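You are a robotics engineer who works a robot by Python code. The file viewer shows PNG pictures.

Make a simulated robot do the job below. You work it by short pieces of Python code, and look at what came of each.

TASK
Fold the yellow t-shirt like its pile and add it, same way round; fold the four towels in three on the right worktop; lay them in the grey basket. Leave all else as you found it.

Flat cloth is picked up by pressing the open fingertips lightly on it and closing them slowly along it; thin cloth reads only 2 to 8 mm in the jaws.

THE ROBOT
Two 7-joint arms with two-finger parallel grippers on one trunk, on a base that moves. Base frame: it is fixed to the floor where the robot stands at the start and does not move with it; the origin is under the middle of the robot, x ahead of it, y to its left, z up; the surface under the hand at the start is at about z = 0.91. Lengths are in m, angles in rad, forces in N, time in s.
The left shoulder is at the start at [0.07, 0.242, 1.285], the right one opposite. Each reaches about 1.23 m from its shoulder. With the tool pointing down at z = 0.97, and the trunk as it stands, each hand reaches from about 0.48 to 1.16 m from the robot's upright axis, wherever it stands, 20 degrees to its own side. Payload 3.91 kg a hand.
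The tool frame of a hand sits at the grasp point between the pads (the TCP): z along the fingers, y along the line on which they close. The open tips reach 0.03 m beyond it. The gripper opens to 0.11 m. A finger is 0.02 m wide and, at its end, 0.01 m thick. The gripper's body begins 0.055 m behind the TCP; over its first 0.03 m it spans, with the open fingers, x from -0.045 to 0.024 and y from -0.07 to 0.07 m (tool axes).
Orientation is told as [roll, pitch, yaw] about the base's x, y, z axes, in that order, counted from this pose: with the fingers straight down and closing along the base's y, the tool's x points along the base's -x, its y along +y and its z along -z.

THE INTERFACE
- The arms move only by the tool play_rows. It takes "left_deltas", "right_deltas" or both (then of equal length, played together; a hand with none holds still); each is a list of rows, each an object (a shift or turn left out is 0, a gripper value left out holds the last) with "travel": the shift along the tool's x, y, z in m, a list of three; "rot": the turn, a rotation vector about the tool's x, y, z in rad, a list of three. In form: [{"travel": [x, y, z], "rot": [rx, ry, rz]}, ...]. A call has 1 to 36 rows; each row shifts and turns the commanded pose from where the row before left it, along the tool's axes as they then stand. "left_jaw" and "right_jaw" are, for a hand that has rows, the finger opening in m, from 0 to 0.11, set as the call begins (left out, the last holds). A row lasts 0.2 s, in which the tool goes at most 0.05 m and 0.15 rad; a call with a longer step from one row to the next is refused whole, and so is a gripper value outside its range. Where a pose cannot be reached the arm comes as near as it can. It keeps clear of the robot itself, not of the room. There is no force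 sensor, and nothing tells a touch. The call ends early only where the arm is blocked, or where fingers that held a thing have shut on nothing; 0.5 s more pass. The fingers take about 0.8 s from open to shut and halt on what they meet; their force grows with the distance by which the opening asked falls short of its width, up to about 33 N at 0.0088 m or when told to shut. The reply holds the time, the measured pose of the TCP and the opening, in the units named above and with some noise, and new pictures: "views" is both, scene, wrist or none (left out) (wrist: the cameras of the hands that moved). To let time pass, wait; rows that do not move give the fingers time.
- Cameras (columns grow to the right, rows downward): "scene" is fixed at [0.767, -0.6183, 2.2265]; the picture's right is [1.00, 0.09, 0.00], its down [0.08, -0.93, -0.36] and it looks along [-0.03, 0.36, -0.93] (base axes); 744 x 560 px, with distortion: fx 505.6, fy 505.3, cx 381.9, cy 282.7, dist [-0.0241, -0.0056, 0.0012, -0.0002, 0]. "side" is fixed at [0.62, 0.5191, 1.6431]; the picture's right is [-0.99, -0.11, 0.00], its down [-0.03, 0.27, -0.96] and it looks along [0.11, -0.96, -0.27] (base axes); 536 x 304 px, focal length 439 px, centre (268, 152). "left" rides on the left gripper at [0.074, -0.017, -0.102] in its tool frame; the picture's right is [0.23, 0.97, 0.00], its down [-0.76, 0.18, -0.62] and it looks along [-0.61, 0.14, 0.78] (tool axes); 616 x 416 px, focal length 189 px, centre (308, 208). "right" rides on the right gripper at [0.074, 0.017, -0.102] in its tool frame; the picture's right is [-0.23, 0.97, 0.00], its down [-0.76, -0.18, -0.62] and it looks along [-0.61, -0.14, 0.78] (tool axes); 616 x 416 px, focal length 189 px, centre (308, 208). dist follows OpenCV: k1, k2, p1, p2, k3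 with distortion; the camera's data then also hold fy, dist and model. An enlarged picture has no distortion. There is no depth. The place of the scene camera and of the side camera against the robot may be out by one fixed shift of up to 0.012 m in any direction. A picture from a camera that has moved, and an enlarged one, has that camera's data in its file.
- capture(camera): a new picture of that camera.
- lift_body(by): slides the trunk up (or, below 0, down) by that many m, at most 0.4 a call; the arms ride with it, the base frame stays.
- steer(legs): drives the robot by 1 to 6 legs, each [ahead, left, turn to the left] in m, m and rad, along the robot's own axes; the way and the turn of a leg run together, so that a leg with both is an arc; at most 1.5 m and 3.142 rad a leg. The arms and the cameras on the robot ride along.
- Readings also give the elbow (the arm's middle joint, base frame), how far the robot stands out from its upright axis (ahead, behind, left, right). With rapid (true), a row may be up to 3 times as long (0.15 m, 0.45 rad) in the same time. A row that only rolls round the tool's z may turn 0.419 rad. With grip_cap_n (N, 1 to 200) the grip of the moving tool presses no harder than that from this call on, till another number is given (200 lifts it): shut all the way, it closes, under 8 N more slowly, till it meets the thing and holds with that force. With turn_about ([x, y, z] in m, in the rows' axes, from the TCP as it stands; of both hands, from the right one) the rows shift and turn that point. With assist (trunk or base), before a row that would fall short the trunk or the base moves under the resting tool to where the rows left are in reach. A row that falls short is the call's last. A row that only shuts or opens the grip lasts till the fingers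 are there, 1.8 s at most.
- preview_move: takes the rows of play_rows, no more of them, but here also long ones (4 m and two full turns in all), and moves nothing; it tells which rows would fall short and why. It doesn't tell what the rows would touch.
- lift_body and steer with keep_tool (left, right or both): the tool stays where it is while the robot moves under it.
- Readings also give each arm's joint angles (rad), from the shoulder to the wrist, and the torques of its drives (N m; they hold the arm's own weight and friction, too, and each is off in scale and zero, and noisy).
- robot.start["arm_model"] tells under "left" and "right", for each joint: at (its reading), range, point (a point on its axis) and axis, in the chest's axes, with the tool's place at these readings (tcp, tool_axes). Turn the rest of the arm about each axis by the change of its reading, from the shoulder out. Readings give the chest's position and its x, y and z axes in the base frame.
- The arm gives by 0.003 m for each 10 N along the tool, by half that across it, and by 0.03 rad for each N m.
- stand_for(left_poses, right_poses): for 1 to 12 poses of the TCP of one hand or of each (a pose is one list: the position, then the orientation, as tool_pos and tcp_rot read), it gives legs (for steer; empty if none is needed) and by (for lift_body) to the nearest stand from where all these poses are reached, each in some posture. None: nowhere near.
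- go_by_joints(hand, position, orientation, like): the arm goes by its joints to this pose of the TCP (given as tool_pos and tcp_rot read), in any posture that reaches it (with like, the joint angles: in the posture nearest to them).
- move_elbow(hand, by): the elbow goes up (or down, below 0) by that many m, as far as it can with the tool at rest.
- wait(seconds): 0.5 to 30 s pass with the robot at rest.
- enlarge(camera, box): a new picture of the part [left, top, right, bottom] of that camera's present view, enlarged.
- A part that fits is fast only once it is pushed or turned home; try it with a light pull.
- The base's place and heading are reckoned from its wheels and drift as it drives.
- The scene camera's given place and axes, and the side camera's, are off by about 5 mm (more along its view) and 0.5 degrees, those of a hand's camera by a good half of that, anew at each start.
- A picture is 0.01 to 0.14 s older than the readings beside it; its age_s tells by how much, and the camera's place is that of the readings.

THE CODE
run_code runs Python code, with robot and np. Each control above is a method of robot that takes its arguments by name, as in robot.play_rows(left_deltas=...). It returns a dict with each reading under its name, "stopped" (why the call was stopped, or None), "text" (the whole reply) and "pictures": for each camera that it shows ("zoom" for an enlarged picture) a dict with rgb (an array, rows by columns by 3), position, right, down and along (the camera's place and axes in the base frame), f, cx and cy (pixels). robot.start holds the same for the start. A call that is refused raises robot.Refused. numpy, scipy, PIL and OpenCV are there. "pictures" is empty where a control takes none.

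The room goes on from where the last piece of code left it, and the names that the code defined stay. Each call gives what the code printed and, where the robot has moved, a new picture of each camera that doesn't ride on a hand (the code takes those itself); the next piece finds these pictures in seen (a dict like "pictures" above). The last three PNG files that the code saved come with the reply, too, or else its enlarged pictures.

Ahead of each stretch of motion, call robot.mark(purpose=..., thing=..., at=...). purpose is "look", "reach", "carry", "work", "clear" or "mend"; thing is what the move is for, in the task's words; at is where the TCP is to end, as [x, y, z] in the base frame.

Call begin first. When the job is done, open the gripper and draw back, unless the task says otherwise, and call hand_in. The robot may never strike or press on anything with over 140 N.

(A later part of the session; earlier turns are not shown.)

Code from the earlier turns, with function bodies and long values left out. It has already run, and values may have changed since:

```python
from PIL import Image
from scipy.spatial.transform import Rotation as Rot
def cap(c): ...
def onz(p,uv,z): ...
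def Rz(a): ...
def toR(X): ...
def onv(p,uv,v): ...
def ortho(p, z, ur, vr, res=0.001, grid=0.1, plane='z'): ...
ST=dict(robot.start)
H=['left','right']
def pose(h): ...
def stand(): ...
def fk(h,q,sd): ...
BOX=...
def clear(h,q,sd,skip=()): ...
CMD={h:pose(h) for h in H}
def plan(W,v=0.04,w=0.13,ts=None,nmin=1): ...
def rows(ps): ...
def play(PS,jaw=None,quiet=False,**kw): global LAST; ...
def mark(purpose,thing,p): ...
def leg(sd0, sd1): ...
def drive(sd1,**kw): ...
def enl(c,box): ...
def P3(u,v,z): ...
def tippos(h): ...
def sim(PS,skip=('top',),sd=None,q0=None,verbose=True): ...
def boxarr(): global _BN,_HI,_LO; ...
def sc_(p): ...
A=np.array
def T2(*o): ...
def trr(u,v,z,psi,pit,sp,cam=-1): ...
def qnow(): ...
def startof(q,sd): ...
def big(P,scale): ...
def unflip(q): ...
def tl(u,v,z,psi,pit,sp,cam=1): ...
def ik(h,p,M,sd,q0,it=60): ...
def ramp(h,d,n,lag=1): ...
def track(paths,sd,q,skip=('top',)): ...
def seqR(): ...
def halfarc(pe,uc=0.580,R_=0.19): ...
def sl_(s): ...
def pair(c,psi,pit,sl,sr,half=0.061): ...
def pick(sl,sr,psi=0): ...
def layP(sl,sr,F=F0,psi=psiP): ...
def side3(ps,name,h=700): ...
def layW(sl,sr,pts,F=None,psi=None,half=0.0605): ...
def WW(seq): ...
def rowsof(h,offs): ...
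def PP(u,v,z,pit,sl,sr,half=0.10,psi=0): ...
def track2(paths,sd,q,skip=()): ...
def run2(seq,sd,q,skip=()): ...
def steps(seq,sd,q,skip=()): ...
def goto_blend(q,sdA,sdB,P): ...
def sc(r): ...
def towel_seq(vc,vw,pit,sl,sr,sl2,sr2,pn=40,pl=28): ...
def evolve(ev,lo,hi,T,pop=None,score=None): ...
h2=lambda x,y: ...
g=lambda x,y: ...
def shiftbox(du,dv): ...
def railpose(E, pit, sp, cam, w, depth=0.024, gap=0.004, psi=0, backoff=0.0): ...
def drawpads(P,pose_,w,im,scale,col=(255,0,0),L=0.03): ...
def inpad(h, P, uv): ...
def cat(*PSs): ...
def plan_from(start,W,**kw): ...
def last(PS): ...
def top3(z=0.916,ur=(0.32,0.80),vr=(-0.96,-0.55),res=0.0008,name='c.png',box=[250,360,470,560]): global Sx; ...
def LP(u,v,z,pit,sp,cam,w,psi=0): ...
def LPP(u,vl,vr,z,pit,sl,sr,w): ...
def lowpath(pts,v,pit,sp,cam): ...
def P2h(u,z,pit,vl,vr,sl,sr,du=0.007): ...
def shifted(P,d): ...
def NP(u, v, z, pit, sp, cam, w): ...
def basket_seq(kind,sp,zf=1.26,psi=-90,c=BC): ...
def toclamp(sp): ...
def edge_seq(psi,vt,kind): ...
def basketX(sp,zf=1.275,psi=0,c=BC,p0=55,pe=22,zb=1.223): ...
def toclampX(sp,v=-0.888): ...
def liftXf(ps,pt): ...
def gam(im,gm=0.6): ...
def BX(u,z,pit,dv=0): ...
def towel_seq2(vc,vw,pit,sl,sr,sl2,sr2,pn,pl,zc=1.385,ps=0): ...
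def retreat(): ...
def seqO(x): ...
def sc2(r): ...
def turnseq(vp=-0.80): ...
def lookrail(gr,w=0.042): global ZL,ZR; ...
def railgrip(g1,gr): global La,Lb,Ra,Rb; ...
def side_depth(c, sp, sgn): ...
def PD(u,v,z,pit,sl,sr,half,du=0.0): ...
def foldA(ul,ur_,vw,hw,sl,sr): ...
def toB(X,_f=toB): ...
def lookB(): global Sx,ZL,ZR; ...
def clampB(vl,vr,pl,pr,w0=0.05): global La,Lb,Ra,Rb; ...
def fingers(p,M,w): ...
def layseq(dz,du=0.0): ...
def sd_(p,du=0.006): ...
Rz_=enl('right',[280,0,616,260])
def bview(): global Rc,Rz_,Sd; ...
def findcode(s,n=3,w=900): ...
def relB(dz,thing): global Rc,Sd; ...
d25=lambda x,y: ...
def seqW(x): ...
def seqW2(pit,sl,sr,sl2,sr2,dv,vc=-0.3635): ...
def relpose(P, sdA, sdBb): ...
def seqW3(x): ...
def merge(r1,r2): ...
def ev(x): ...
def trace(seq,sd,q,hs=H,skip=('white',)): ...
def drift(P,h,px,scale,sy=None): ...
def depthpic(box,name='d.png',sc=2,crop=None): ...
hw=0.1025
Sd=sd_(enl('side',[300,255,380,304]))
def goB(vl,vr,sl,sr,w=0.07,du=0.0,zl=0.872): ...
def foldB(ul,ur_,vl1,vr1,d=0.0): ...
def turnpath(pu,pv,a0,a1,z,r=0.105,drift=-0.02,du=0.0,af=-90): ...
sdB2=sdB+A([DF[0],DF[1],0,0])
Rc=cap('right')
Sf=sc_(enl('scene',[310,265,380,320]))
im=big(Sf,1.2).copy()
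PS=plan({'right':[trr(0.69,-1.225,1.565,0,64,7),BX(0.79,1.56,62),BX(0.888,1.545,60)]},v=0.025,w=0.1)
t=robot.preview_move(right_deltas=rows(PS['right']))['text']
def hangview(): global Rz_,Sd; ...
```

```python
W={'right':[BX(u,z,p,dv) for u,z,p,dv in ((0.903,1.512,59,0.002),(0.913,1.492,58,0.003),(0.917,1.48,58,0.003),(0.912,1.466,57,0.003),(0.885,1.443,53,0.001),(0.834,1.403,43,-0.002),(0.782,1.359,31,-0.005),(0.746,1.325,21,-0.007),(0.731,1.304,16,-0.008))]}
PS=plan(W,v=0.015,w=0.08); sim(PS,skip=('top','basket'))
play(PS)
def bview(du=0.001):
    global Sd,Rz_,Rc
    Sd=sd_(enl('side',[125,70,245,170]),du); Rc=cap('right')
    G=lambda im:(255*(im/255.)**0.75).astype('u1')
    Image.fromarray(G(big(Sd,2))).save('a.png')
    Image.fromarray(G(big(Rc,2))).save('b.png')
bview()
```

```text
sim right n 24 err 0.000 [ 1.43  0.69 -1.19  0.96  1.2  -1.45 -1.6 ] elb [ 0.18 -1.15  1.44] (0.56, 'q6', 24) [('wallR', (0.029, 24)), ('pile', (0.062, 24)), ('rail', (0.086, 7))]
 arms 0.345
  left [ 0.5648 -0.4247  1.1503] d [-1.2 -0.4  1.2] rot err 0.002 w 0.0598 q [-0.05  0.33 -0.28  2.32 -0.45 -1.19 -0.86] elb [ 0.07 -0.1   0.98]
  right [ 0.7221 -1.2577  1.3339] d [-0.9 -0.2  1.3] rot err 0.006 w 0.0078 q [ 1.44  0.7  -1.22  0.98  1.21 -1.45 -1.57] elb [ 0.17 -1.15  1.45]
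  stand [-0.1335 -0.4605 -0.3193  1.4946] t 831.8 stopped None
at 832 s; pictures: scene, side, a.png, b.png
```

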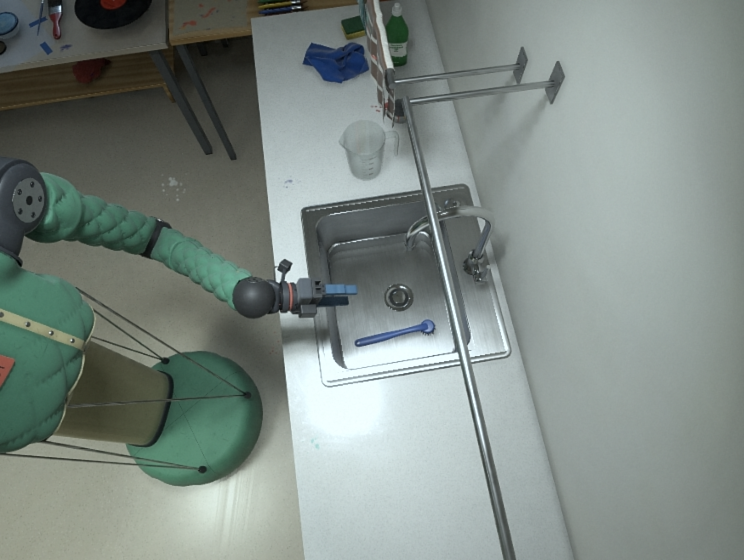

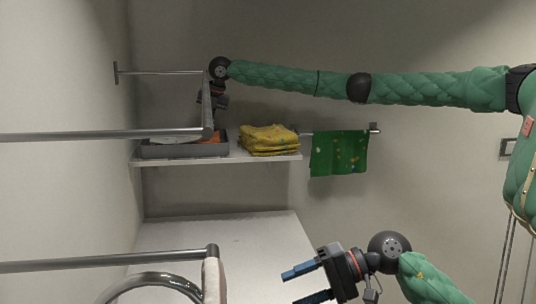

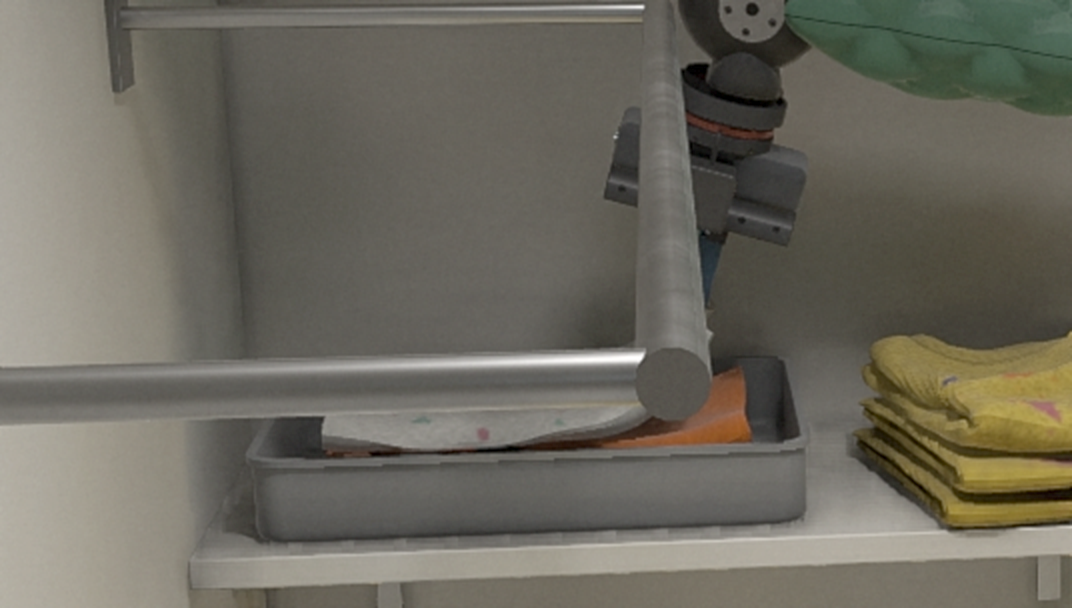

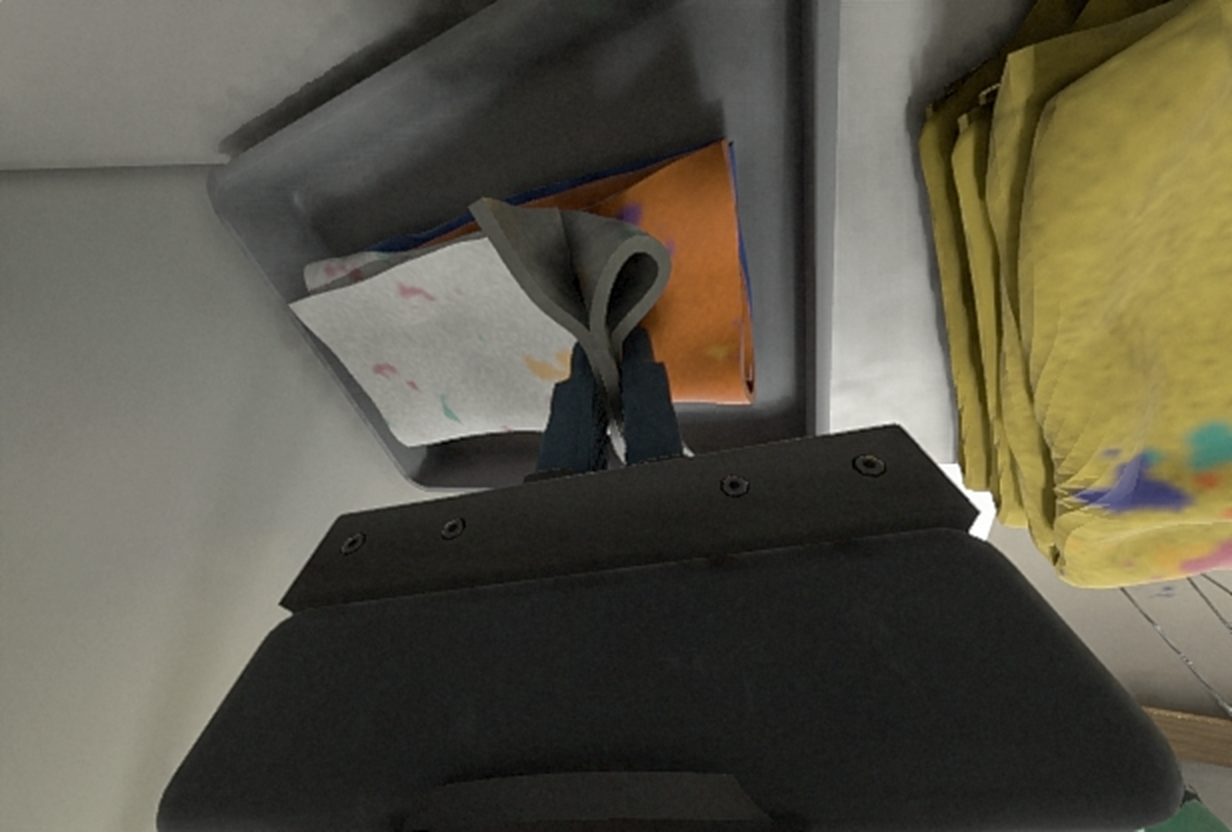

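```python
def relB(dz,thing,du=0.0):
    global Rc,Sd
    st=CMD['right']
    P0={'right':[st]+[shifted(st,o) for o in ((0,0,0),(-0.002,0,-0.001),(-0.004,0,0.0),(-0.005,0,0.003),(-0.006,0,0.012),(-0.006,0,0.03),(-0.006,0,0.055))]}
    P1=plan_from(last(P0),{'right':[BX(0.733+du,1.37+dz,25,0.01),BX(0.72+du,1.42+dz,38,0.04)]},v=0.035,w=0.12)
    PS=cat(P0,P1); sim(PS)
    mark('clear',thing,P3(0.72+du,-1.21,1.42+dz))
    play(PS,jaw=0.10)
    Rc=cap('right'); Sd=sd_(enl('side',[120,100,250,175]),0.001)
    ur=(0.62,1.02);vr=(-1.42,-1.08)
    Image.fromarray(gam(np.hstack([big(Rc,1.5),np.pad(ortho(Rc,1.238+dz,ur,vr,0.00065,0.05),((0,30),(0,0),(0,0)))[:624]]))).save('a.png'); Image.fromarray(gam(big(Sd,2))).save('b.png')
relB(0.034,'white towel',-0.009)
```

```text
sim right n 12 err 0.000 [ 1.46  0.86 -1.11  1.35  1.17 -1.28 -1.36] elb [ 0.1  -1.2   1.47] (0.51, 'q6', 7) [('wallR', (0.029, 7)), ('pile', (0.061, 2)), ('rail', (0.076, 12))]
 arms 0.345
  left [ 0.5647 -0.4247  1.1502] d [-1.3 -0.4  1.1] rot err 0.002 w 0.0598 q [-0.05  0.33 -0.28  2.31 -0.45 -1.18 -0.86] elb [ 0.07 -0.1   0.98]
  right [ 0.6914 -1.2082  1.4791] d [-1.5 -0.3  1.6] rot err 0.004 w 0.1002 q [ 1.45  0.86 -1.1   1.36  1.16 -1.29 -1.35] elb [ 0.09 -1.2   1.47]
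  stand [-0.1334 -0.4604 -0.3193  1.4964] t 835.5 stopped None
at 836 s; pictures: scene, side, a.png, b.png
```

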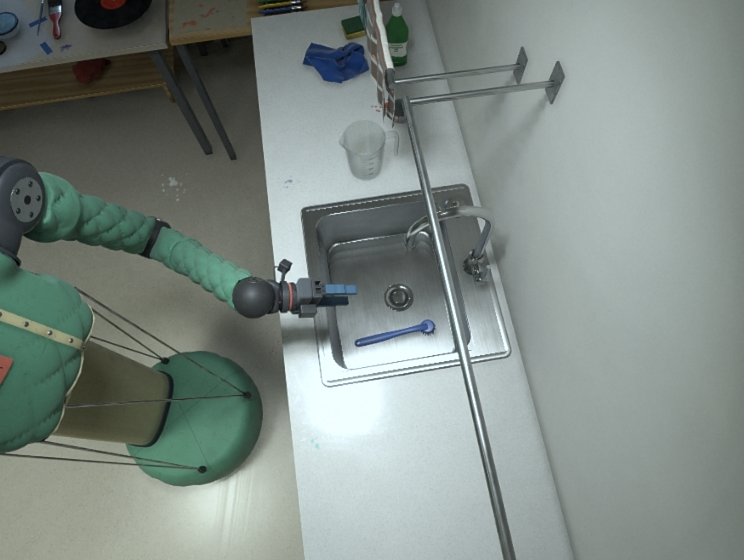

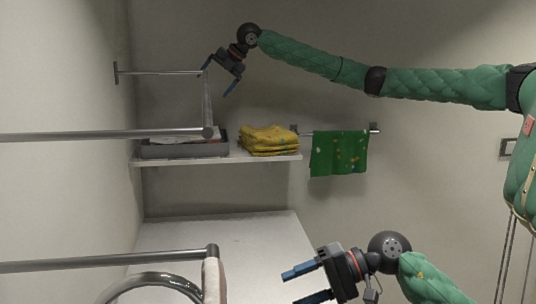

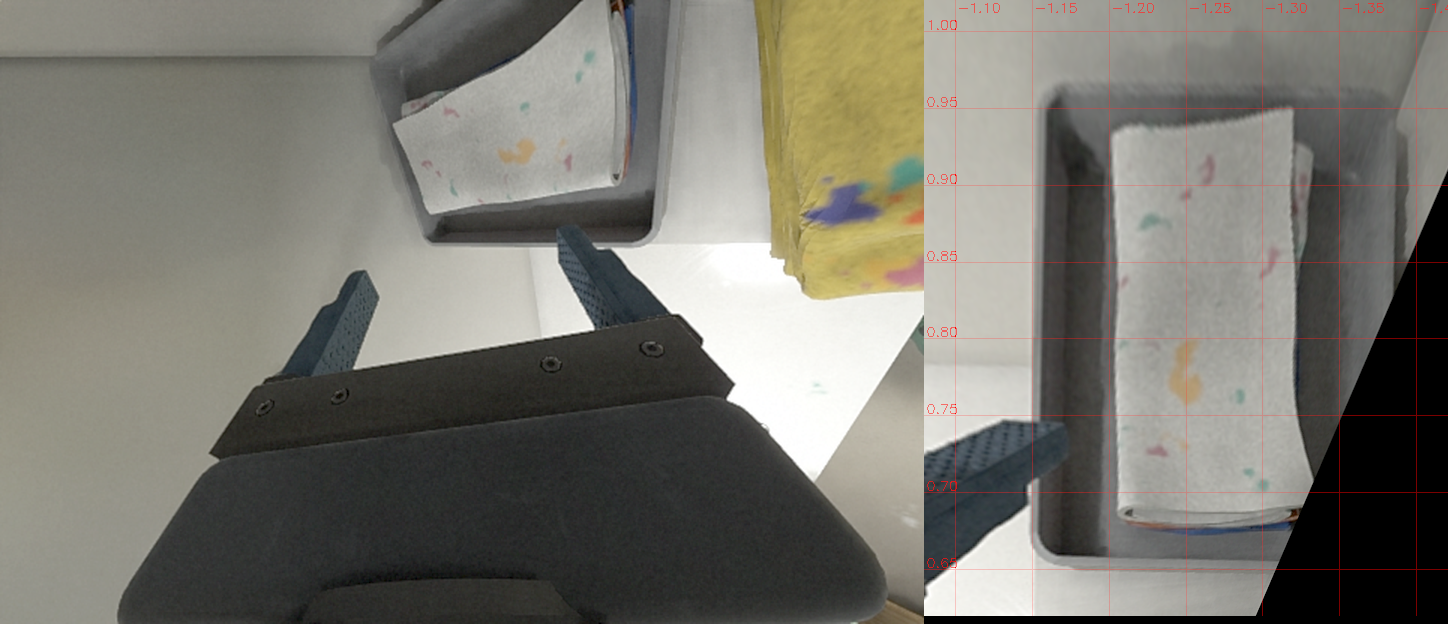

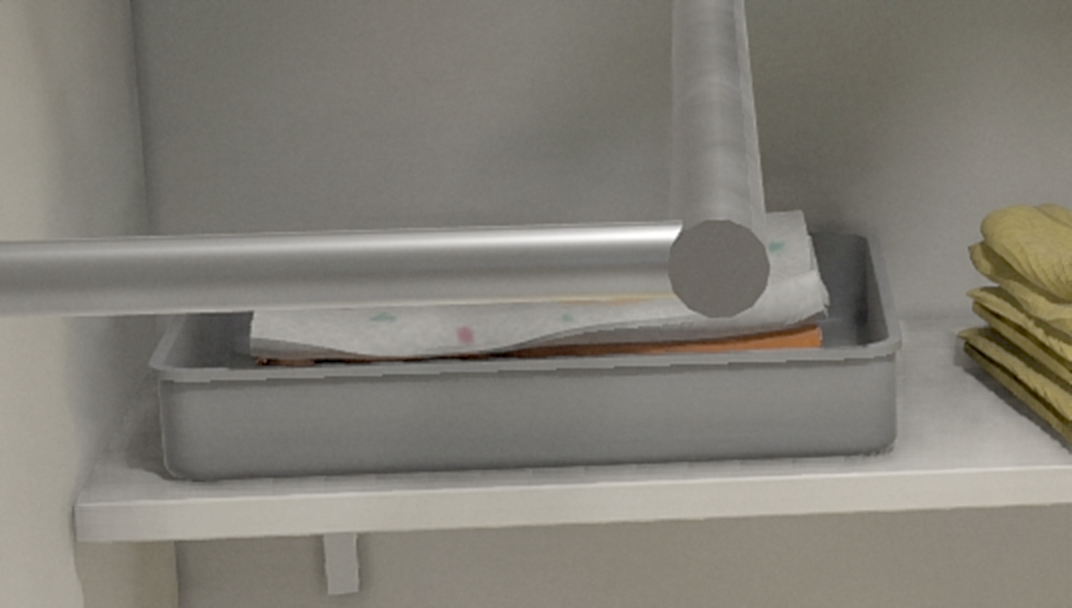

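```python
Dg=sd_(enl('side',[285,112,395,190]),0.001); Image.fromarray(gam(big(Dg,2.5))).save('a.png')
print({k:(BOX[k][0].round(3),BOX[k][1].round(3)) for k in ('green','grail','wallR','top','shelf','pile')})
print(ST['text'][-900:] if 'text' in ST else ST.keys())
```

```text
{'green': (array([ 0.093, -1.347,  1.07 ]), array([ 0.338, -1.302,  1.275])), 'grail': (array([ 0.043, -1.377,  1.24 ]), array([ 0.423, -1.307,  1.27 ])), 'wallR': (array([-1.997, -2.027,  0.   ]), array([ 2.003, -1.377,  3.   ])), 'top': (array([ 0.386, -1.377,  0.   ]), array([1.003, 0.753, 0.91 ])), 'shelf': (array([ 0.408, -1.377,  1.195]), array([ 1.003, -1.127,  1.22 ])), 'pile': (array([ 0.419, -1.343,  1.22 ]), array([ 0.634, -1.118,  1.305]))}
time: 0.0
left_tool_pos: [0.7961, -0.0411, 1.6187]
left_tcp_rot: [0.0, 0.0, 0.0]
left_grip_width: 0.11
left_joint angles: [2.508, 0.119, -2.164, 1.079, -0.59, 1.721, -2.398]
left_joint torques: [61.48, 5.47, 11.36, -21.85, -0.52, -0.26, 0.45]
left_elbow: [0.407, 0.276, 1.708]
right_tool_pos: [0.5273, -0.5813, 1.5781]
right_tcp_rot: [0.0, 0.0, 0.0]
right_grip_width: 0.11
right_joint angles: [2.18, -0.307, 1.29, 1.707, 0.904, 1.892, 1.545]
right_joint torques: [37.08, -1.96, -15.17, -11.41, 0.33, 0.03, -0.22]
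right_elbow: [0.496, -0.113, 1.594]
trunk travel left (down, up): [-0.73, 0.21]
robot x, y, heading: [-0.0012, -0.0031, 0.0]
stands out: [0.86, 0.27, 0.38, 0.65]
chest position: [0.0116, -0.0011, 1.2842]
chest axes: [[1.0, 0.0001, -0.0091], [-0.0001, 1.0, 0.0009], [0.0091, -0.0009, 1.0]]
at 836 s; pictures: a.png
```

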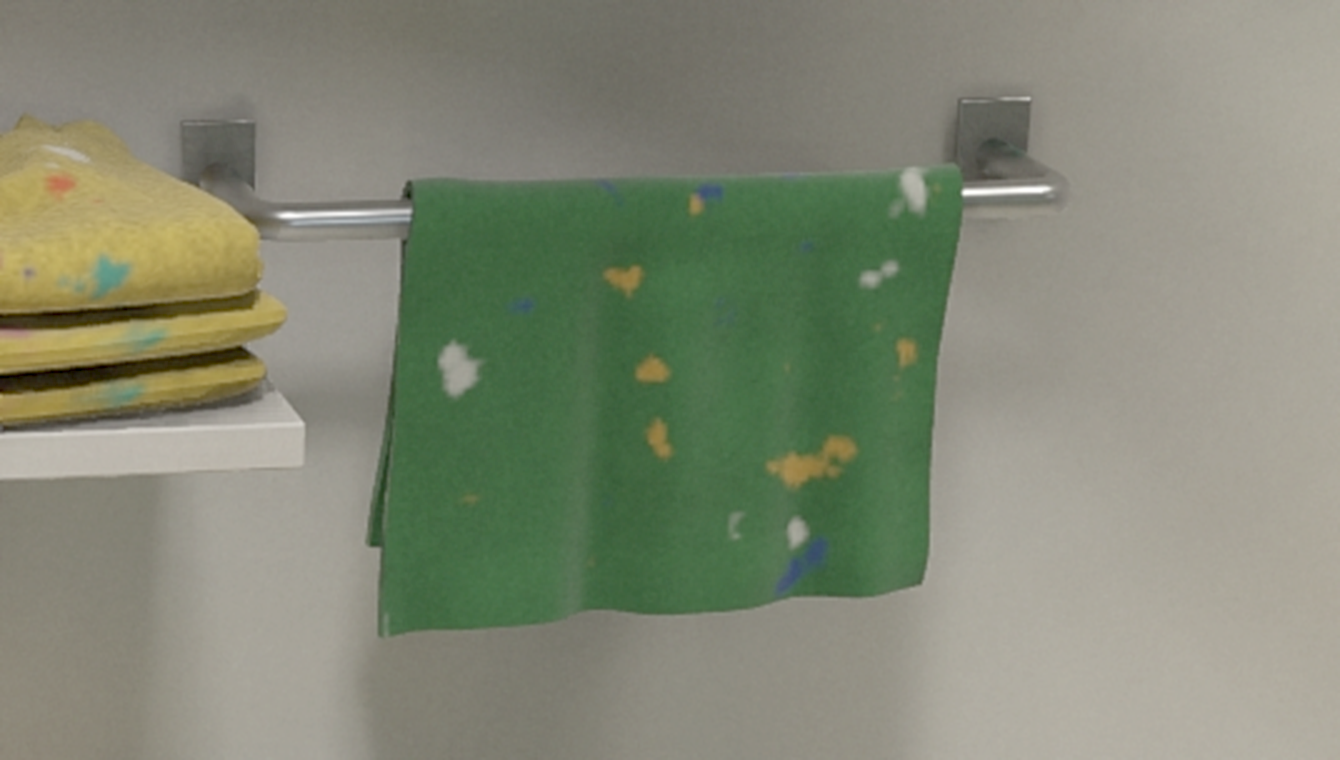

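```python
for nm,p,v in (('FL',(383,636),-1.305),('FR',(922,584),-1.305),('BL',(370,545),-1.33),('top L',(412,181),-1.315),('top R',(957,165),-1.315),('brL',(218,160),-1.387),('brR',(994,137),-1.387),('railR',(1055,188),-1.315),('railL',(265,220),-1.315),('shelf',(303,422),-1.127)):
    print(nm,onv(Dg,d25(*p),v).round(3))
print(ST['stands out'] if 'stands out' in ST else [k for k in ST])
```

```text
FL [ 0.328 -1.305  1.065]
FR [ 0.094 -1.305  1.077]
BL [ 0.328 -1.33   1.097]
top L [ 0.318 -1.315  1.257]
top R [ 0.087 -1.315  1.257]
brL [ 0.385 -1.387  1.252]
brR [ 0.043 -1.387  1.252]
railR [ 0.043 -1.315  1.245]
railL [ 0.379 -1.315  1.242]
shelf [ 0.403 -1.127  1.211]
[1.08, 0.27, 0.49, 0.72]
at 836 s; pictures: none, as the robot has not moved
```

```python
BOX['top']=(A([0.372,-1.377,0.0]),A([1.003,0.753,0.912])); BOX['grail']=(A([0.035,-1.377,1.238]),A([0.40,-1.305,1.275])); boxarr()
qn=qnow(); sdn=stand()
GL=P3(0.312,-1.305,1.073); GR=P3(0.118,-1.305,1.083); ug=0.215
def grasps(pit,sl,sr,b,GL_=None,GR_=None,**k):
    return {'left':railpose(GL if GL_ is None else GL_,pit,sl,1,0.042,psi=-90,backoff=b,**k),'right':railpose(GR if GR_ is None else GR_,pit,sr,-1,0.042,psi=-90,backoff=b,**k)}
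def PG(v,z,pit,sl,sr,half=0.10,psi=-90,u=None): return pair((ug if u is None else u,v,z),psi,pit,sl,sr,half)
def seqG(x):
    sdG=A(x[:4]); pit,sl,sr=x[4:7]
    C=PG(-1.02,1.20+(x[3]-1.494),85,sl,sr,0.115,u=ug-0.02)
    S0=[('compact',WW([C]))]
    S1=[('pre',WW([PG(-1.16,1.07,(85+pit)/2+5,sl,sr,0.10),grasps(pit,sl,sr,0.07)])),('grasp',WW([grasps(pit,sl,sr,0)])),
        ('pull',WW([PG(-1.235,1.17,pit-20,sl,sr,0.097),PG(-1.13,1.24,85,sl,sr,0.099),PG(-1.03,1.27,70,sl,sr,0.102),PG(-0.93,1.28,62,sl,sr,0.103,u=ug-0.02)]))]
    return sdG,S0,S1
def ev(x):
    sdG,S0,S1=seqG(x)
    q=run2(S0,sdG,qn)[-1]
    return run2(S1,sdG,q,('green',))[:-1]
lo=A([-0.35,-0.55,-1.7,1.25,112,-25,-25]); hi=A([0.05,-0.15,-0.7,1.494,143,15,20])
pop=evolve(ev,lo,hi,55,score=sc2); print(len(pop))
for s,x,r in pop[:10]: print(round(s,4),x.round(2),r)
```

```text
567
-0.08 [ -0.31  -0.32  -1.42   1.43 112.    -9.28 -19.33] ((0.05, 'l shelf s9 7'), 0.0, (0.22, 'r q2 5'), (0.4, 'l q6 7'))
-0.08 [ -0.3   -0.28  -1.3    1.44 113.3   -8.93 -22.3 ] ((0.052, 'l shelf s9 7'), 0.0, (0.29, 'l q2 5'), (0.44, 'l q6 7'))
-0.08 [ -0.35  -0.26  -1.34   1.38 114.03 -13.13 -25.  ] ((0.061, 'l shelf s9 5'), 0.0, (0.25, 'r q2 3'), (0.44, 'r q5 5'))
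-0.08 [ -0.35  -0.28  -1.33   1.41 113.47 -13.14 -25.  ] ((0.06, 'l shelf s9 6'), 0.0, (0.27, 'r q2 4'), (0.45, 'l q6 6'))
-0.08 [ -0.35  -0.34  -1.25   1.49 118.59  -7.94 -25.  ] ((0.058, 'l shelf s9 7'), 0.0, (0.3, 'r q6 12'), (0.44, 'l q6 7'))
-0.08 [ -0.3   -0.3   -1.25   1.44 112.   -10.48 -21.17] ((0.053, 'l shelf s9 7'), 0.0, (0.21, 'r q6 12'), (0.44, 'l q6 7'))
-0.08 [ -0.35  -0.32  -1.4    1.41 112.   -10.76 -25.  ] ((0.053, 'l shelf s9 6'), 0.0, (0.23, 'r q2 4'), (0.39, 'l q6 6'))
-0.08 [ -0.31  -0.31  -1.32   1.48 116.22  -7.58 -18.31] ((0.054, 'l shelf s9 7'), 0.0, (0.22, 'r q6 12'), (0.44, 'l q6 7'))
-0.08 [ -0.35  -0.33  -1.27   1.38 112.67 -10.54 -25.  ] ((0.054, 'l shelf s9 5'), 0.0, (0.2, 'r q6 10'), (0.39, 'l q6 5'))
-0.08 [ -0.34  -0.33  -1.33   1.41 114.68  -8.7  -25.  ] ((0.053, 'l shelf s9 6'), 0.0, (0.25, 'r q6 11'), (0.4, 'l q6 6'))
at 836 s; pictures: none, as the robot has not moved
```

```python
def sc3(r): return -min(r[0][0],0.045)-min(r[2][0],0.15)*0.15+r[1]*5+max(0,r[3][0]-0.55)*0.05
lo=A([-0.38,-0.50,-1.6,1.40,132,-10,-16]); hi=A([-0.10,-0.20,-0.9,1.494,140,3,-4])
pop=evolve(ev,lo,hi,50,score=sc3); print(len(pop))
for s,x,r in pop[:10]: print(round(s,4),x.round(2),r)
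```

```text
461
-0.0655 [ -0.27  -0.32  -1.34   1.49 132.    -6.91 -16.  ] ((0.043, 'l top s29 3'), 0.0, (0.18, 'r q6 12'), (0.5, 'l q6 7'))
-0.065 [ -0.25  -0.29  -1.36   1.45 132.15 -10.   -16.  ] ((0.044, 'l top s9 4'), 0.0, (0.14, 'l q2 4'), (0.52, 'l q6 7'))
-0.065 [ -0.28  -0.34  -1.43   1.44 132.   -10.   -16.  ] ((0.044, 'l top s9 4'), 0.0, (0.14, 'r q6 12'), (0.49, 'l q6 7'))
-0.0635 [ -0.25  -0.32  -1.33   1.46 132.    -9.61 -15.56] ((0.044, 'l top s9 4'), 0.0, (0.13, 'l q2 4'), (0.51, 'l q6 7'))
-0.0635 [ -0.25  -0.31  -1.42   1.46 132.   -10.   -13.18] ((0.044, 'l top s9 4'), 0.0, (0.13, 'r q6 12'), (0.51, 'l q6 7'))
-0.0635 [ -0.29  -0.35  -1.45   1.45 132.07  -9.6  -16.  ] ((0.044, 'l top s9 4'), 0.0, (0.13, 'l q4 12'), (0.49, 'l q3 11'))
-0.063 [ -0.26  -0.33  -1.43   1.46 132.32  -8.31 -16.  ] ((0.042, 'l top s9 4'), 0.0, (0.14, 'l q4 12'), (0.49, 'l q6 7'))
-0.0625 [ -0.26  -0.33  -1.35   1.49 132.    -7.41 -14.39] ((0.043, 'l top s9 4'), 0.0, (0.13, 'r q6 12'), (0.49, 'l q6 7'))
-0.0615 [ -0.29  -0.34  -1.38   1.47 132.79  -9.48 -15.59] ((0.042, 'l top s9 4'), 0.0, (0.13, 'r q6 12'), (0.49, 'l q6 7'))
-0.061 [ -0.2   -0.27  -1.37   1.47 132.    -8.16 -15.5 ] ((0.043, 'l top s19 0'), 0.0, (0.12, 'l q2 4'), (0.53, 'l q6 7'))
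at 836 s; pictures: none, as the robot has not moved
```

```python
sdG=A([-0.28,-0.33,-1.35,1.494]); pitG,slG,srG=133,-6,-14
Wc={'right':[trr(0.61,-1.10,1.43,-6,50,4),trr(0.545,-0.88,1.33,-12,70,-3),trr(0.53,-0.69,1.22,-20,85,-10)]}
PS=plan(Wc,v=0.045,w=0.12); q=sim(PS)
print(robot.preview_move(right_deltas=rows(PS['right']))['text'])
def arc(sd0,sd1,s):
    a,b,th=leg(sd0,sd1); t=th*s
    Vm=np.array([[np.sin(t),-(1-np.cos(t))],[1-np.cos(t),np.sin(t)]])/th
    d=Rz(sd0[2])[:2,:2]@(Vm@A([a,b])); return A([sd0[0]+d[0],sd0[1]+d[1],sd0[2]+t,sd0[3]])
def drivesim(sd0,sd1,q,skip=()):
    for s in np.linspace(0,1,7):
        sdx=arc(sd0,sd1,s)
        print(sdx.round(2),[(h,fk(h,q[h],sdx)[0].round(2),fk(h,q[h],sdx)[2][3].round(2),[(k,round(float(d),3)) for k,d in sorted(clear(h,q[h],sdx,skip).items(),key=lambda x:x[1])[:1]]) for h in H])
drivesim(stand(),sdG,q)
S1=[('pre',{'left':[tl(0.22,-1.05,1.10,-75,95,-3),tl(0.295,-1.19,1.035,-88,122,-6),grasps(pitG,slG,srG,0.07)['left']],'right':[trr(-0.01,-1.09,1.13,-86,100,-12),trr(0.085,-1.19,1.05,-90,122,-14),grasps(pitG,slG,srG,0.07)['right']]})]+seqG(A([*sdG,pitG,slG,srG]))[2][1:]
q2=steps(S1,sdG,q,('green',))
```

```text
sim right n 17 err 0.000 [ 0.77  0.63 -1.31  2.24 -0.53 -1.34 -0.19] elb [ 0.08 -1.09  1.17] (0.2, 'q4', 13) [('grail', (0.05, 11)), ('green', (0.071, 12)), ('rail', (0.072, 1))]
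 arms 0.146
every row is in reach
[-0.13 -0.46 -0.32  1.5 ] [('left', array([ 0.57, -0.42,  1.15]), array([ 0.08, -0.1 ,  0.98]), [('top', 0.179)]), ('right', array([ 0.5 , -0.68,  1.22]), array([ 0.08, -1.09,  1.17]), [('green', 0.15)])]
[-0.17 -0.45 -0.49  1.5 ] [('left', array([ 0.53, -0.53,  1.15]), array([ 0.1 , -0.13,  0.98]), [('top', 0.178)]), ('right', array([ 0.42, -0.78,  1.22]), array([-0.06, -1.11,  1.17]), [('grail', 0.168)])]
[-0.2  -0.43 -0.66  1.5 ] [('left', array([ 0.48, -0.63,  1.15]), array([ 0.12, -0.16,  0.98]), [('top', 0.18)]), ('right', array([ 0.32, -0.86,  1.22]), array([-0.21, -1.1 ,  1.17]), [('wallR', 0.215)])]
[-0.22 -0.41 -0.83  1.5 ] [('left', array([ 0.41, -0.72,  1.15]), array([ 0.14, -0.2 ,  0.98]), [('top', 0.18)]), ('right', array([ 0.22, -0.92,  1.22]), array([-0.35, -1.07,  1.17]), [('wallR', 0.247)])]
[-0.25 -0.39 -1.01  1.5 ] [('left', array([ 0.32, -0.8 ,  1.15]), array([ 0.15, -0.24,  0.98]), [('top', 0.174)]), ('right', array([ 0.1 , -0.97,  1.22]), array([-0.48, -1.01,  1.17]), [('wallR', 0.302)])]
[-0.27 -0.36 -1.18  1.5 ] [('left', array([ 0.22, -0.86,  1.15]), array([ 0.15, -0.28,  0.98]), [('top', 0.173)]), ('right', array([-0.02, -0.99,  1.22]), array([-0.6 , -0.94,  1.17]), [('grail', 0.364)])]
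[-0.28 -0.33 -1.35  1.5 ] [('left', array([ 0.12, -0.91,  1.15]), array([ 0.14, -0.32,  0.98]), [('top', 0.179)]), ('right', array([-0.15, -0.99,  1.22]), array([-0.71, -0.84,  1.17]), [('grail', 0.408)])]
pre    ((0.039, 'l top s9 5'), 0.0, (0.13, 'l q2 4'), (0.58, 'l q6 3')) (array([ 0.62, -0.01,  0.43,  0.73, -0.56,  1.07, -1.07]), array([ 0.06, -0.68,  1.07])) (array([ 0.91, -0.14, -1.52,  0.53, -1.57, -1.36,  0.75]), array([-0.29, -0.84,  1.17]))
grasp  ((0.043, 'l top s29 0'), 0.0, (0.12, 'r q2 0'), (0.24, 'r q4 0')) (array([ 0.73,  0.01,  0.43,  0.62, -0.57,  1.05, -1.09]), array([ 0.08, -0.73,  1.11])) (array([ 0.99, -0.26, -1.52,  0.29, -1.56, -1.3 ,  0.88]), array([-0.23, -0.84,  1.21]))
pull   ((0.072, 'l top s29 0'), 0.0, (0.18, 'r q2 6'), (0.56, 'l q6 2')) (array([ 0.67,  1.48, -0.89,  2.29,  0.4 , -0.76, -0.44]), array([ 0.51, -0.3 ,  1.45])) (array([ 0.65, -0.06, -1.06,  2.03, -0.41, -1.78, -0.56]), array([-0.36, -0.78,  1.08]))
at 836 s; pictures: scene, side
```

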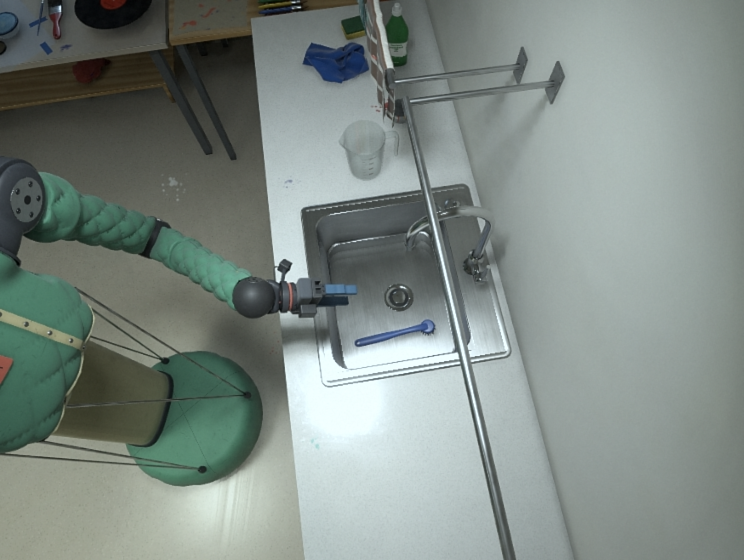

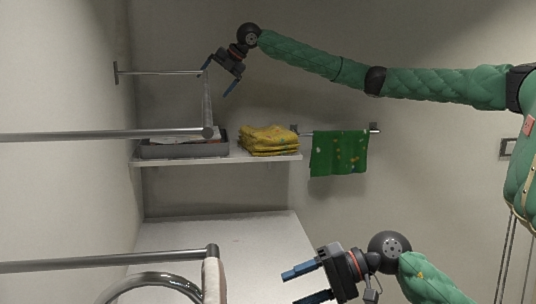

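```python
sdO2=A([-0.305,-0.49,-0.29,1.494]); vw=-0.75
qr=q  # posture after drawing the right hand in
def chainG(x):
    sdG=A(x[:4]); pit,sl,sr,sl2,sr2,pn=x[4:10]; sd2=A([x[10],x[11],x[12],1.494])
    st=startof(qr,sdG); g7=grasps(pit,sl,sr,0.07)
    def mid(h,s,dz,pw):
        p0,M0=st[h]; p1,M1=g7[h]; Rv=Rot.from_matrix(M0.T@M1).as_rotvec()
        return (p0+(p1-p0)*s+A([0,0,dz]),M0@Rot.from_rotvec(Rv*pw).as_matrix())
    pre={h:[mid(h,0.5,0.0,0.45),g7[h]] for h in H}
    E=PP(0.337,vw,1.285-(1.494-x[3]),pn,sl2,sr2,0.103); E={h:relpose(E[h],sdG,sd2) for h in H}
    c=np.mean([E[h][0]+0.03*E[h][1][:,2] for h in H],0); ps=np.degrees(sdG[2]-sd2[2])
    mx=lambda s:(sl+(sl2-sl)*s,sr+(sr2-sr)*s)
    pull=[PG(-1.24,1.165,pit-18,sl,sr,0.097),PG(-1.14,1.225,88,*mx(0.2),0.099,u=ug-0.015),PG(-1.03,1.26,(75+pn)/2,*mx(0.5),0.102,-90+(ps+90)*0.25,u=ug+(c[0]-ug)*0.3),PG(min(-0.98,c[1]+0.03),c[2],pn,*mx(0.8),0.103,-90+(ps+90)*0.7,u=ug+(c[0]-ug)*0.7),E]
    S1=[('pre',pre),('grasp',WW([grasps(pit,sl,sr,0)])),('pull',WW(pull))]
    S2=[('drag',WW([PD(0.335,vw,1.20,(2*pn+40)/3,sl2,sr2,hw),PD(0.367,vw,1.10,40,sl2,sr2,hw),PD(0.442,vw,0.995,26,sl2,sr2,hw),PD(0.542,vw,0.958,16,sl2,sr2,hw),PD(0.66,vw,0.95,10,sl2,sr2,hw)]))]+towel_seq2(-0.6,vw,pit,sl,sr,sl2,sr2,pn,40)[4:]
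    return sdG,S1,sd2,S2
def ev(x):
    sdG,S1,sd2,S2=chainG(x); r1=run2(S1,sdG,qr,('green',))
    if r1[0][0]<0.015 or r1[1]>0.003: return r1[:-1]
    r2=run2(S2,sd2,r1[-1],('green',)); return merge(r1,r2)
def sc3(r): return -min(r[0][0],0.04)-min(r[2][0],0.12)*0.15+r[1]*5+max(0,r[3][0]-0.55)*0.05+(0.02 if r[0][0]<0.015 else 0)
lo=A([-0.36,-0.50,-1.45,1.40,128,-10,-16,-2,-10,50,-0.33,-0.53,-0.36]); hi=A([-0.12,-0.25,-1.0,1.494,138,3,-4,6,-3,66,-0.28,-0.46,-0.24])
pop=evolve(ev,lo,hi,58,score=sc3); print(len(pop))
for s,x,r in pop[:10]: print(round(s,4),x.round(2),r)
```

```text
392
-0.0535 [ -0.25  -0.38  -1.32   1.47 132.87  -7.9  -15.66   1.18  -8.91  63.63  -0.3   -0.46  -0.34] ((0.041, 'l top s9 5'), 0.0, (0.09, 'l q4 14'), (0.54, 'l q7 3'))
-0.0505 [ -0.26  -0.42  -1.21   1.49 132.18  -6.01  -6.32   4.83  -8.25  56.51  -0.29  -0.47  -0.31] ((0.041, 'l top s29 5'), 0.0, (0.08, 'l q2 4'), (0.58, 'l q3 15'))
-0.0505 [ -0.3   -0.37  -1.34   1.48 132.62  -8.18 -15.65   1.24  -9.31  65.44  -0.31  -0.47  -0.3 ] ((0.042, 'l top s9 5'), 0.0, (0.08, 'l q2 4'), (0.58, 'l q6 3'))
-0.0505 [ -0.34  -0.45  -1.02   1.48 133.12  -5.71 -12.18   1.1   -3.95  57.09  -0.3   -0.5   -0.26] ((0.04, 'l top s29 5'), 0.0, (0.07, 'l q2 3'), (0.54, 'l q6 3'))
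-0.05 [ -0.32  -0.38  -1.2    1.47 131.49 -10.    -5.06   2.98  -9.87  63.05  -0.29  -0.48  -0.31] ((0.045, 'l top s9 5'), 0.0, (0.07, 'l q2 4'), (0.56, 'l q6 3'))
-0.0495 [ -0.34  -0.44  -1.23   1.46 132.97  -6.59  -8.05   4.8   -9.94  60.91  -0.29  -0.47  -0.33] ((0.041, 'l top s9 5'), 0.0, (0.07, 'l q2 3'), (0.57, 'l q3 16'))
-0.0495 [ -0.31  -0.33  -1.22   1.47 133.52  -8.17  -7.     4.71  -9.85  60.4   -0.28  -0.47  -0.31] ((0.039, 'l top s9 5'), 0.0, (0.08, 'l q6 15'), (0.58, 'l q3 15'))
-0.049 [ -0.31  -0.44  -1.26   1.48 131.85  -7.93  -7.94   4.88 -10.    60.19  -0.29  -0.46  -0.32] ((0.044, 'l top s9 5'), 0.0, (0.07, 'l q6 16'), (0.58, 'l q3 16'))
-0.049 [ -0.29  -0.44  -1.06   1.48 132.42  -5.83 -16.     0.9   -3.    54.27  -0.3   -0.51  -0.25] ((0.04, 'l top s29 5'), 0.0, (0.06, 'l q6 15'), (0.53, 'l q7 3'))
-0.049 [ -0.36  -0.44  -1.24   1.46 133.61  -9.83  -7.21   3.31 -10.    61.8   -0.29  -0.46  -0.32] ((0.04, 'l top s9 5'), 0.0, (0.06, 'l q6 17'), (0.52, 'l q6 3'))
at 836 s; pictures: none, as the robot has not moved
```

```python
xg=A([-0.26,-0.42,-1.21,1.494,133,-6,-8,4,-8,58,-0.295,-0.475,-0.31])
sdG,S1,sd2,S2=chainG(xg)
q1=steps(S1,sdG,qr,('green',)); q2=steps(S2,sd2,q1,('green',))
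trace(S1,sdG,qr,['left']); print(); trace(S1,sdG,qr,['right'])
drivesim(stand(),sdG,qr); print(); drivesim(sdG,sd2,q1,('green',))
```

```text
pre    ((0.041, 'l top s29 5'), 0.0, (0.05, 'l q2 4'), (0.5, 'l q6 3')) (array([ 0.46, -0.1 ,  0.26,  0.98, -0.54,  0.98, -1.02]), array([ 0.05, -0.67,  1.02])) (array([ 0.79,  0.13, -1.41,  1.01, -1.55, -1.51,  0.44]), array([-0.35, -0.95,  1.12]))
grasp  ((0.043, 'l top s29 0'), 0.0, (0.06, 'l q2 0'), (0.1, 'l q1 0')) (array([ 0.55, -0.11,  0.26,  0.92, -0.55,  0.93, -1.03]), array([ 0.06, -0.72,  1.05])) (array([ 0.86,  0.13, -1.38,  0.98, -1.52, -1.44,  0.46]), array([-0.34, -0.98,  1.14]))
pull   ((0.069, 'l shelf s9 2'), 0.0, (0.04, 'l q6 9'), (0.51, 'l q6 2')) (array([ 1.42,  0.51, -1.65,  2.33,  0.42, -1.97,  0.33]), array([ 0.39, -0.78,  1.42])) (array([ 0.48,  0.76, -0.48,  2.33,  0.62, -1.22, -1.01]), array([-0.72, -0.9 ,  1.15]))
drag   ((0.142, 'arms 7'), 0.0, (0.08, 'l q6 0'), (0.31, 'r q4 5')) (array([ 1.21,  0.43, -1.58,  1.16,  1.19, -1.15, -0.45]), array([ 0.37, -0.23,  1.31])) (array([ 0.97,  0.16, -0.82,  0.82,  0.84, -1.35, -1.47]), array([ 0.12, -0.92,  1.21]))
foldA  ((0.134, 'r top s5 2'), 0.0, (0.47, 'r q6 1'), (0.21, 'r q4 0')) (array([ 1.17,  0.52, -1.64,  1.52,  1.06, -1.19, -0.16]), array([ 0.35, -0.17,  1.3 ])) (array([ 0.74,  0.37, -0.81,  1.33,  0.82, -1.46, -1.29]), array([ 0.  , -1.  ,  1.13]))
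toB    ((0.112, 'l top s4 4'), 0.0, (0.39, 'l q6 3'), (0.39, 'r q6 3')) (array([ 1.03,  0.46, -1.97,  1.84, -0.27, -1.61,  0.52]), array([ 0.32, -0.19,  1.22])) (array([ 0.12,  0.55, -0.62,  1.83, -0.18, -0.52, -0.81]), array([-0.29, -1.  ,  1.03]))
foldB  ((0.113, 'arms 5'), 0.0, (0.34, 'r q6 5'), (0.37, 'l q5 3')) (array([ 1.2 ,  0.47, -1.59,  1.28,  1.44, -1.24, -0.45]), array([ 0.36, -0.2 ,  1.31])) (array([ 0.95,  0.24, -0.99,  1.02,  0.83, -1.67, -1.28]), array([ 0.1 , -0.96,  1.2 ]))
 0 [ 0.24 -1.    1.13] [-0.04  0.33 -0.28  2.22 -0.49 -1.   -0.79] e[ 0.16 -0.36  0.98]
 1 [ 0.26 -1.07  1.11] [ 0.01  0.28 -0.25  2.01 -0.66 -0.61 -0.62] e[ 0.14 -0.39  0.97]
 2 [ 0.27 -1.13  1.09] [ 0.06  0.06 -0.06  1.78 -0.98 -0.12 -0.43] e[ 0.05 -0.46  0.96]
 3 [ 0.29 -1.19  1.08] [ 0.19 -0.11  0.15  1.5  -0.65  0.38 -0.88] e[-0.01 -0.55  0.97]
 4 [ 0.3  -1.24  1.06] [ 0.37 -0.12  0.24  1.15 -0.58  0.8  -0.98] e[ 0.02 -0.64  1.  ]
 5 [ 0.31 -1.26  1.05] [ 0.46 -0.1   0.26  0.98 -0.54  0.98 -1.02] e[ 0.05 -0.67  1.02]
 6 [ 0.31 -1.31  1.1 ] [ 0.55 -0.11  0.26  0.92 -0.55  0.93 -1.03] e[ 0.06 -0.72  1.05]
 7 [ 0.31 -1.29  1.13] [ 0.45 -0.08  0.18  1.17 -0.62  0.7  -0.9 ] e[ 0.06 -0.67  1.02]
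 8 [ 0.31 -1.24  1.16] [ 0.32  0.08 -0.    1.48 -0.72  0.32 -0.64] e[ 0.11 -0.58  0.99]
 9 [ 0.31 -1.19  1.2 ] [ 0.34  0.55 -0.41  1.76 -0.64 -0.19 -0.31] e[ 0.32 -0.48  1.06]
10 [ 0.3  -1.13  1.23] [ 0.52  0.91 -0.74  1.98 -0.25 -0.51 -0.33] e[ 0.45 -0.45  1.2 ]
11 [ 0.27 -1.06  1.25] [ 0.59  1.07 -0.84  2.2  -0.02 -0.79 -0.38] e[ 0.49 -0.41  1.27]
12 [ 0.22 -1.01  1.26] [ 0.68  1.07 -0.9   2.35  0.19 -1.09 -0.45] e[ 0.5  -0.43  1.28]
13 [ 0.16 -1.01  1.28] [ 0.75  0.87 -0.93  2.41  0.19 -1.48 -0.42] e[ 0.46 -0.52  1.24]
14 [ 0.08 -1.01  1.29] [ 0.81  0.64 -1.    2.41  0.11 -1.83 -0.36] e[ 0.4  -0.62  1.19]
15 [ 0.03 -1.02  1.29] [ 1.09  0.58 -1.32  2.37  0.19 -1.97 -0.03] e[ 0.39 -0.71  1.28]
16 [-0.   -1.02  1.28] [ 1.42  0.51 -1.65  2.33  0.42 -1.97  0.33] e[ 0.39 -0.78  1.42]

 0 [-0.01 -1.1   1.2 ] [ 0.75  0.6  -1.33  2.15 -0.66 -1.31 -0.15] e[-0.6  -0.98  1.16]
 1 [ 0.02 -1.14  1.16] [ 0.74  0.52 -1.35  1.94 -0.9  -1.28 -0.04] e[-0.56 -0.97  1.14]
 2 [ 0.05 -1.18  1.13] [ 0.74  0.43 -1.37  1.71 -1.13 -1.29  0.09] e[-0.51 -0.97  1.12]
 3 [ 0.08 -1.22  1.1 ] [ 0.75  0.32 -1.38  1.46 -1.33 -1.35  0.23] e[-0.46 -0.97  1.11]
 4 [ 0.1  -1.25  1.07] [ 0.78  0.2  -1.4   1.15 -1.5  -1.45  0.38] e[-0.39 -0.96  1.11]
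 5 [ 0.11 -1.26  1.06] [ 0.79  0.13 -1.41  1.01 -1.55 -1.51  0.44] e[-0.35 -0.95  1.12]
 6 [ 0.12 -1.31  1.11] [ 0.86  0.13 -1.38  0.98 -1.52 -1.44  0.46] e[-0.34 -0.98  1.14]
 7 [ 0.12 -1.29  1.13] [ 0.83  0.18 -1.34  1.18 -1.42 -1.39  0.31] e[-0.37 -0.98  1.13]
 8 [ 0.12 -1.24  1.16] [ 0.77  0.23 -1.26  1.44 -1.25 -1.35  0.08] e[-0.4  -0.96  1.12]
 9 [ 0.11 -1.19  1.2 ] [ 0.7   0.23 -1.16  1.69 -1.   -1.38 -0.18] e[-0.41 -0.94  1.09]
10 [ 0.1  -1.14  1.23] [ 0.65  0.2  -1.08  1.88 -0.78 -1.5  -0.39] e[-0.41 -0.92  1.08]
11 [ 0.07 -1.08  1.25] [ 0.6   0.21 -1.03  2.08 -0.59 -1.61 -0.53] e[-0.42 -0.9   1.06]
12 [ 0.02 -1.05  1.26] [ 0.56  0.24 -0.93  2.25 -0.37 -1.7  -0.63] e[-0.44 -0.89  1.05]
13 [-0.04 -1.07  1.28] [ 0.55  0.38 -0.78  2.35 -0.04 -1.62 -0.74] e[-0.52 -0.91  1.07]
14 [-0.1  -1.11  1.28] [ 0.53  0.56 -0.61  2.37  0.31 -1.47 -0.84] e[-0.62 -0.92  1.1 ]
15 [-0.14 -1.14  1.28] [ 0.49  0.69 -0.52  2.35  0.51 -1.31 -0.94] e[-0.68 -0.91  1.13]
16 [-0.16 -1.15  1.28] [ 0.48  0.76 -0.48  2.33  0.62 -1.22 -1.01] e[-0.72 -0.9   1.15]
[-0.13 -0.46 -0.32  1.5 ] [('left', array([ 0.57, -0.42,  1.15]), array([ 0.08, -0.1 ,  0.98]), [('top', 0.179)]), ('right', array([ 0.5 , -0.68,  1.22]), array([ 0.08, -1.09,  1.17]), [('green', 0.15)])]
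[-0.16 -0.46 -0.47  1.5 ] [('left', array([ 0.54, -0.52,  1.15]), array([ 0.11, -0.13,  0.98]), [('top', 0.174)]), ('right', array([ 0.44, -0.78,  1.22]), array([-0.04, -1.12,  1.17]), [('grail', 0.15)])]
[-0.18 -0.46 -0.62  1.5 ] [('left', array([ 0.5 , -0.62,  1.15]), array([ 0.13, -0.17,  0.98]), [('top', 0.172)]), ('right', array([ 0.36, -0.86,  1.22]), array([-0.16, -1.12,  1.17]), [('wallR', 0.19)])]
[-0.2  -0.45 -0.76  1.5 ] [('left', array([ 0.45, -0.72,  1.15]), array([ 0.15, -0.22,  0.98]), [('top', 0.17)]), ('right', array([ 0.27, -0.93,  1.22]), array([-0.28, -1.12,  1.17]), [('wallR', 0.2)])]
[-0.22 -0.45 -0.91  1.5 ] [('left', array([ 0.38, -0.8 ,  1.15]), array([ 0.16, -0.26,  0.98]), [('top', 0.165)]), ('right', array([ 0.18, -0.99,  1.22]), array([-0.4 , -1.09,  1.17]), [('wallR', 0.227)])]
[-0.24 -0.43 -1.06  1.5 ] [('left', array([ 0.3 , -0.87,  1.15]), array([ 0.16, -0.31,  0.98]), [('top', 0.161)]), ('right', array([ 0.07, -1.03,  1.22]), array([-0.51, -1.04,  1.17]), [('wallR', 0.271)])]
[-0.26 -0.42 -1.21  1.5 ] [('left', array([ 0.21, -0.94,  1.15]), array([ 0.16, -0.35,  0.98]), [('top', 0.165)]), ('right', array([-0.04, -1.05,  1.22]), array([-0.61, -0.98,  1.17]), [('grail', 0.306)])]

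[-0.26 -0.42 -1.21  1.49] [('left', array([-0.02, -1.  ,  1.3 ]), array([ 0.39, -0.78,  1.42]), [('rail', 0.286)]), ('right', array([-0.18, -1.13,  1.3 ]), array([-0.72, -0.9 ,  1.15]), [('wallR', 0.231)])]
[-0.27 -0.43 -1.06  1.49] [('left', array([ 0.06, -0.96,  1.3 ]), array([ 0.42, -0.68,  1.42]), [('rail', 0.25)]), ('right', array([-0.09, -1.12,  1.3 ]), array([-0.65, -0.97,  1.15]), [('wallR', 0.224)])]
[-0.28 -0.43 -0.91  1.49] [('left', array([ 0.13, -0.92,  1.3 ]), array([ 0.45, -0.59,  1.42]), [('rail', 0.228)]), ('right', array([ 0.01, -1.09,  1.3 ]), array([-0.57, -1.03,  1.15]), [('grail', 0.226)])]
[-0.28 -0.44 -0.76  1.49] [('left', array([ 0.19, -0.86,  1.3 ]), array([ 0.45, -0.48,  1.42]), [('rail', 0.221)]), ('right', array([ 0.1 , -1.05,  1.3 ]), array([-0.49, -1.08,  1.15]), [('grail', 0.2)])]
[-0.29 -0.45 -0.61  1.49] [('left', array([ 0.24, -0.79,  1.3 ]), array([ 0.45, -0.38,  1.42]), [('rail', 0.228)]), ('right', array([ 0.18, -1.  ,  1.3 ]), array([-0.39, -1.11,  1.15]), [('wallR', 0.203)])]
[-0.29 -0.46 -0.46  1.49] [('left', array([ 0.28, -0.72,  1.3 ]), array([ 0.42, -0.29,  1.42]), [('rail', 0.249)]), ('right', array([ 0.25, -0.93,  1.3 ]), array([-0.3 , -1.13,  1.15]), [('wallR', 0.184)])]
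[-0.3  -0.48 -0.31  1.49] [('left', array([ 0.31, -0.64,  1.3 ]), array([ 0.39, -0.19,  1.42]), [('rail2', 0.264)]), ('right', array([ 0.31, -0.86,  1.3 ]), array([-0.2 , -1.14,  1.15]), [('wallR', 0.18)])]
at 836 s; pictures: none, as the robot has not moved
```

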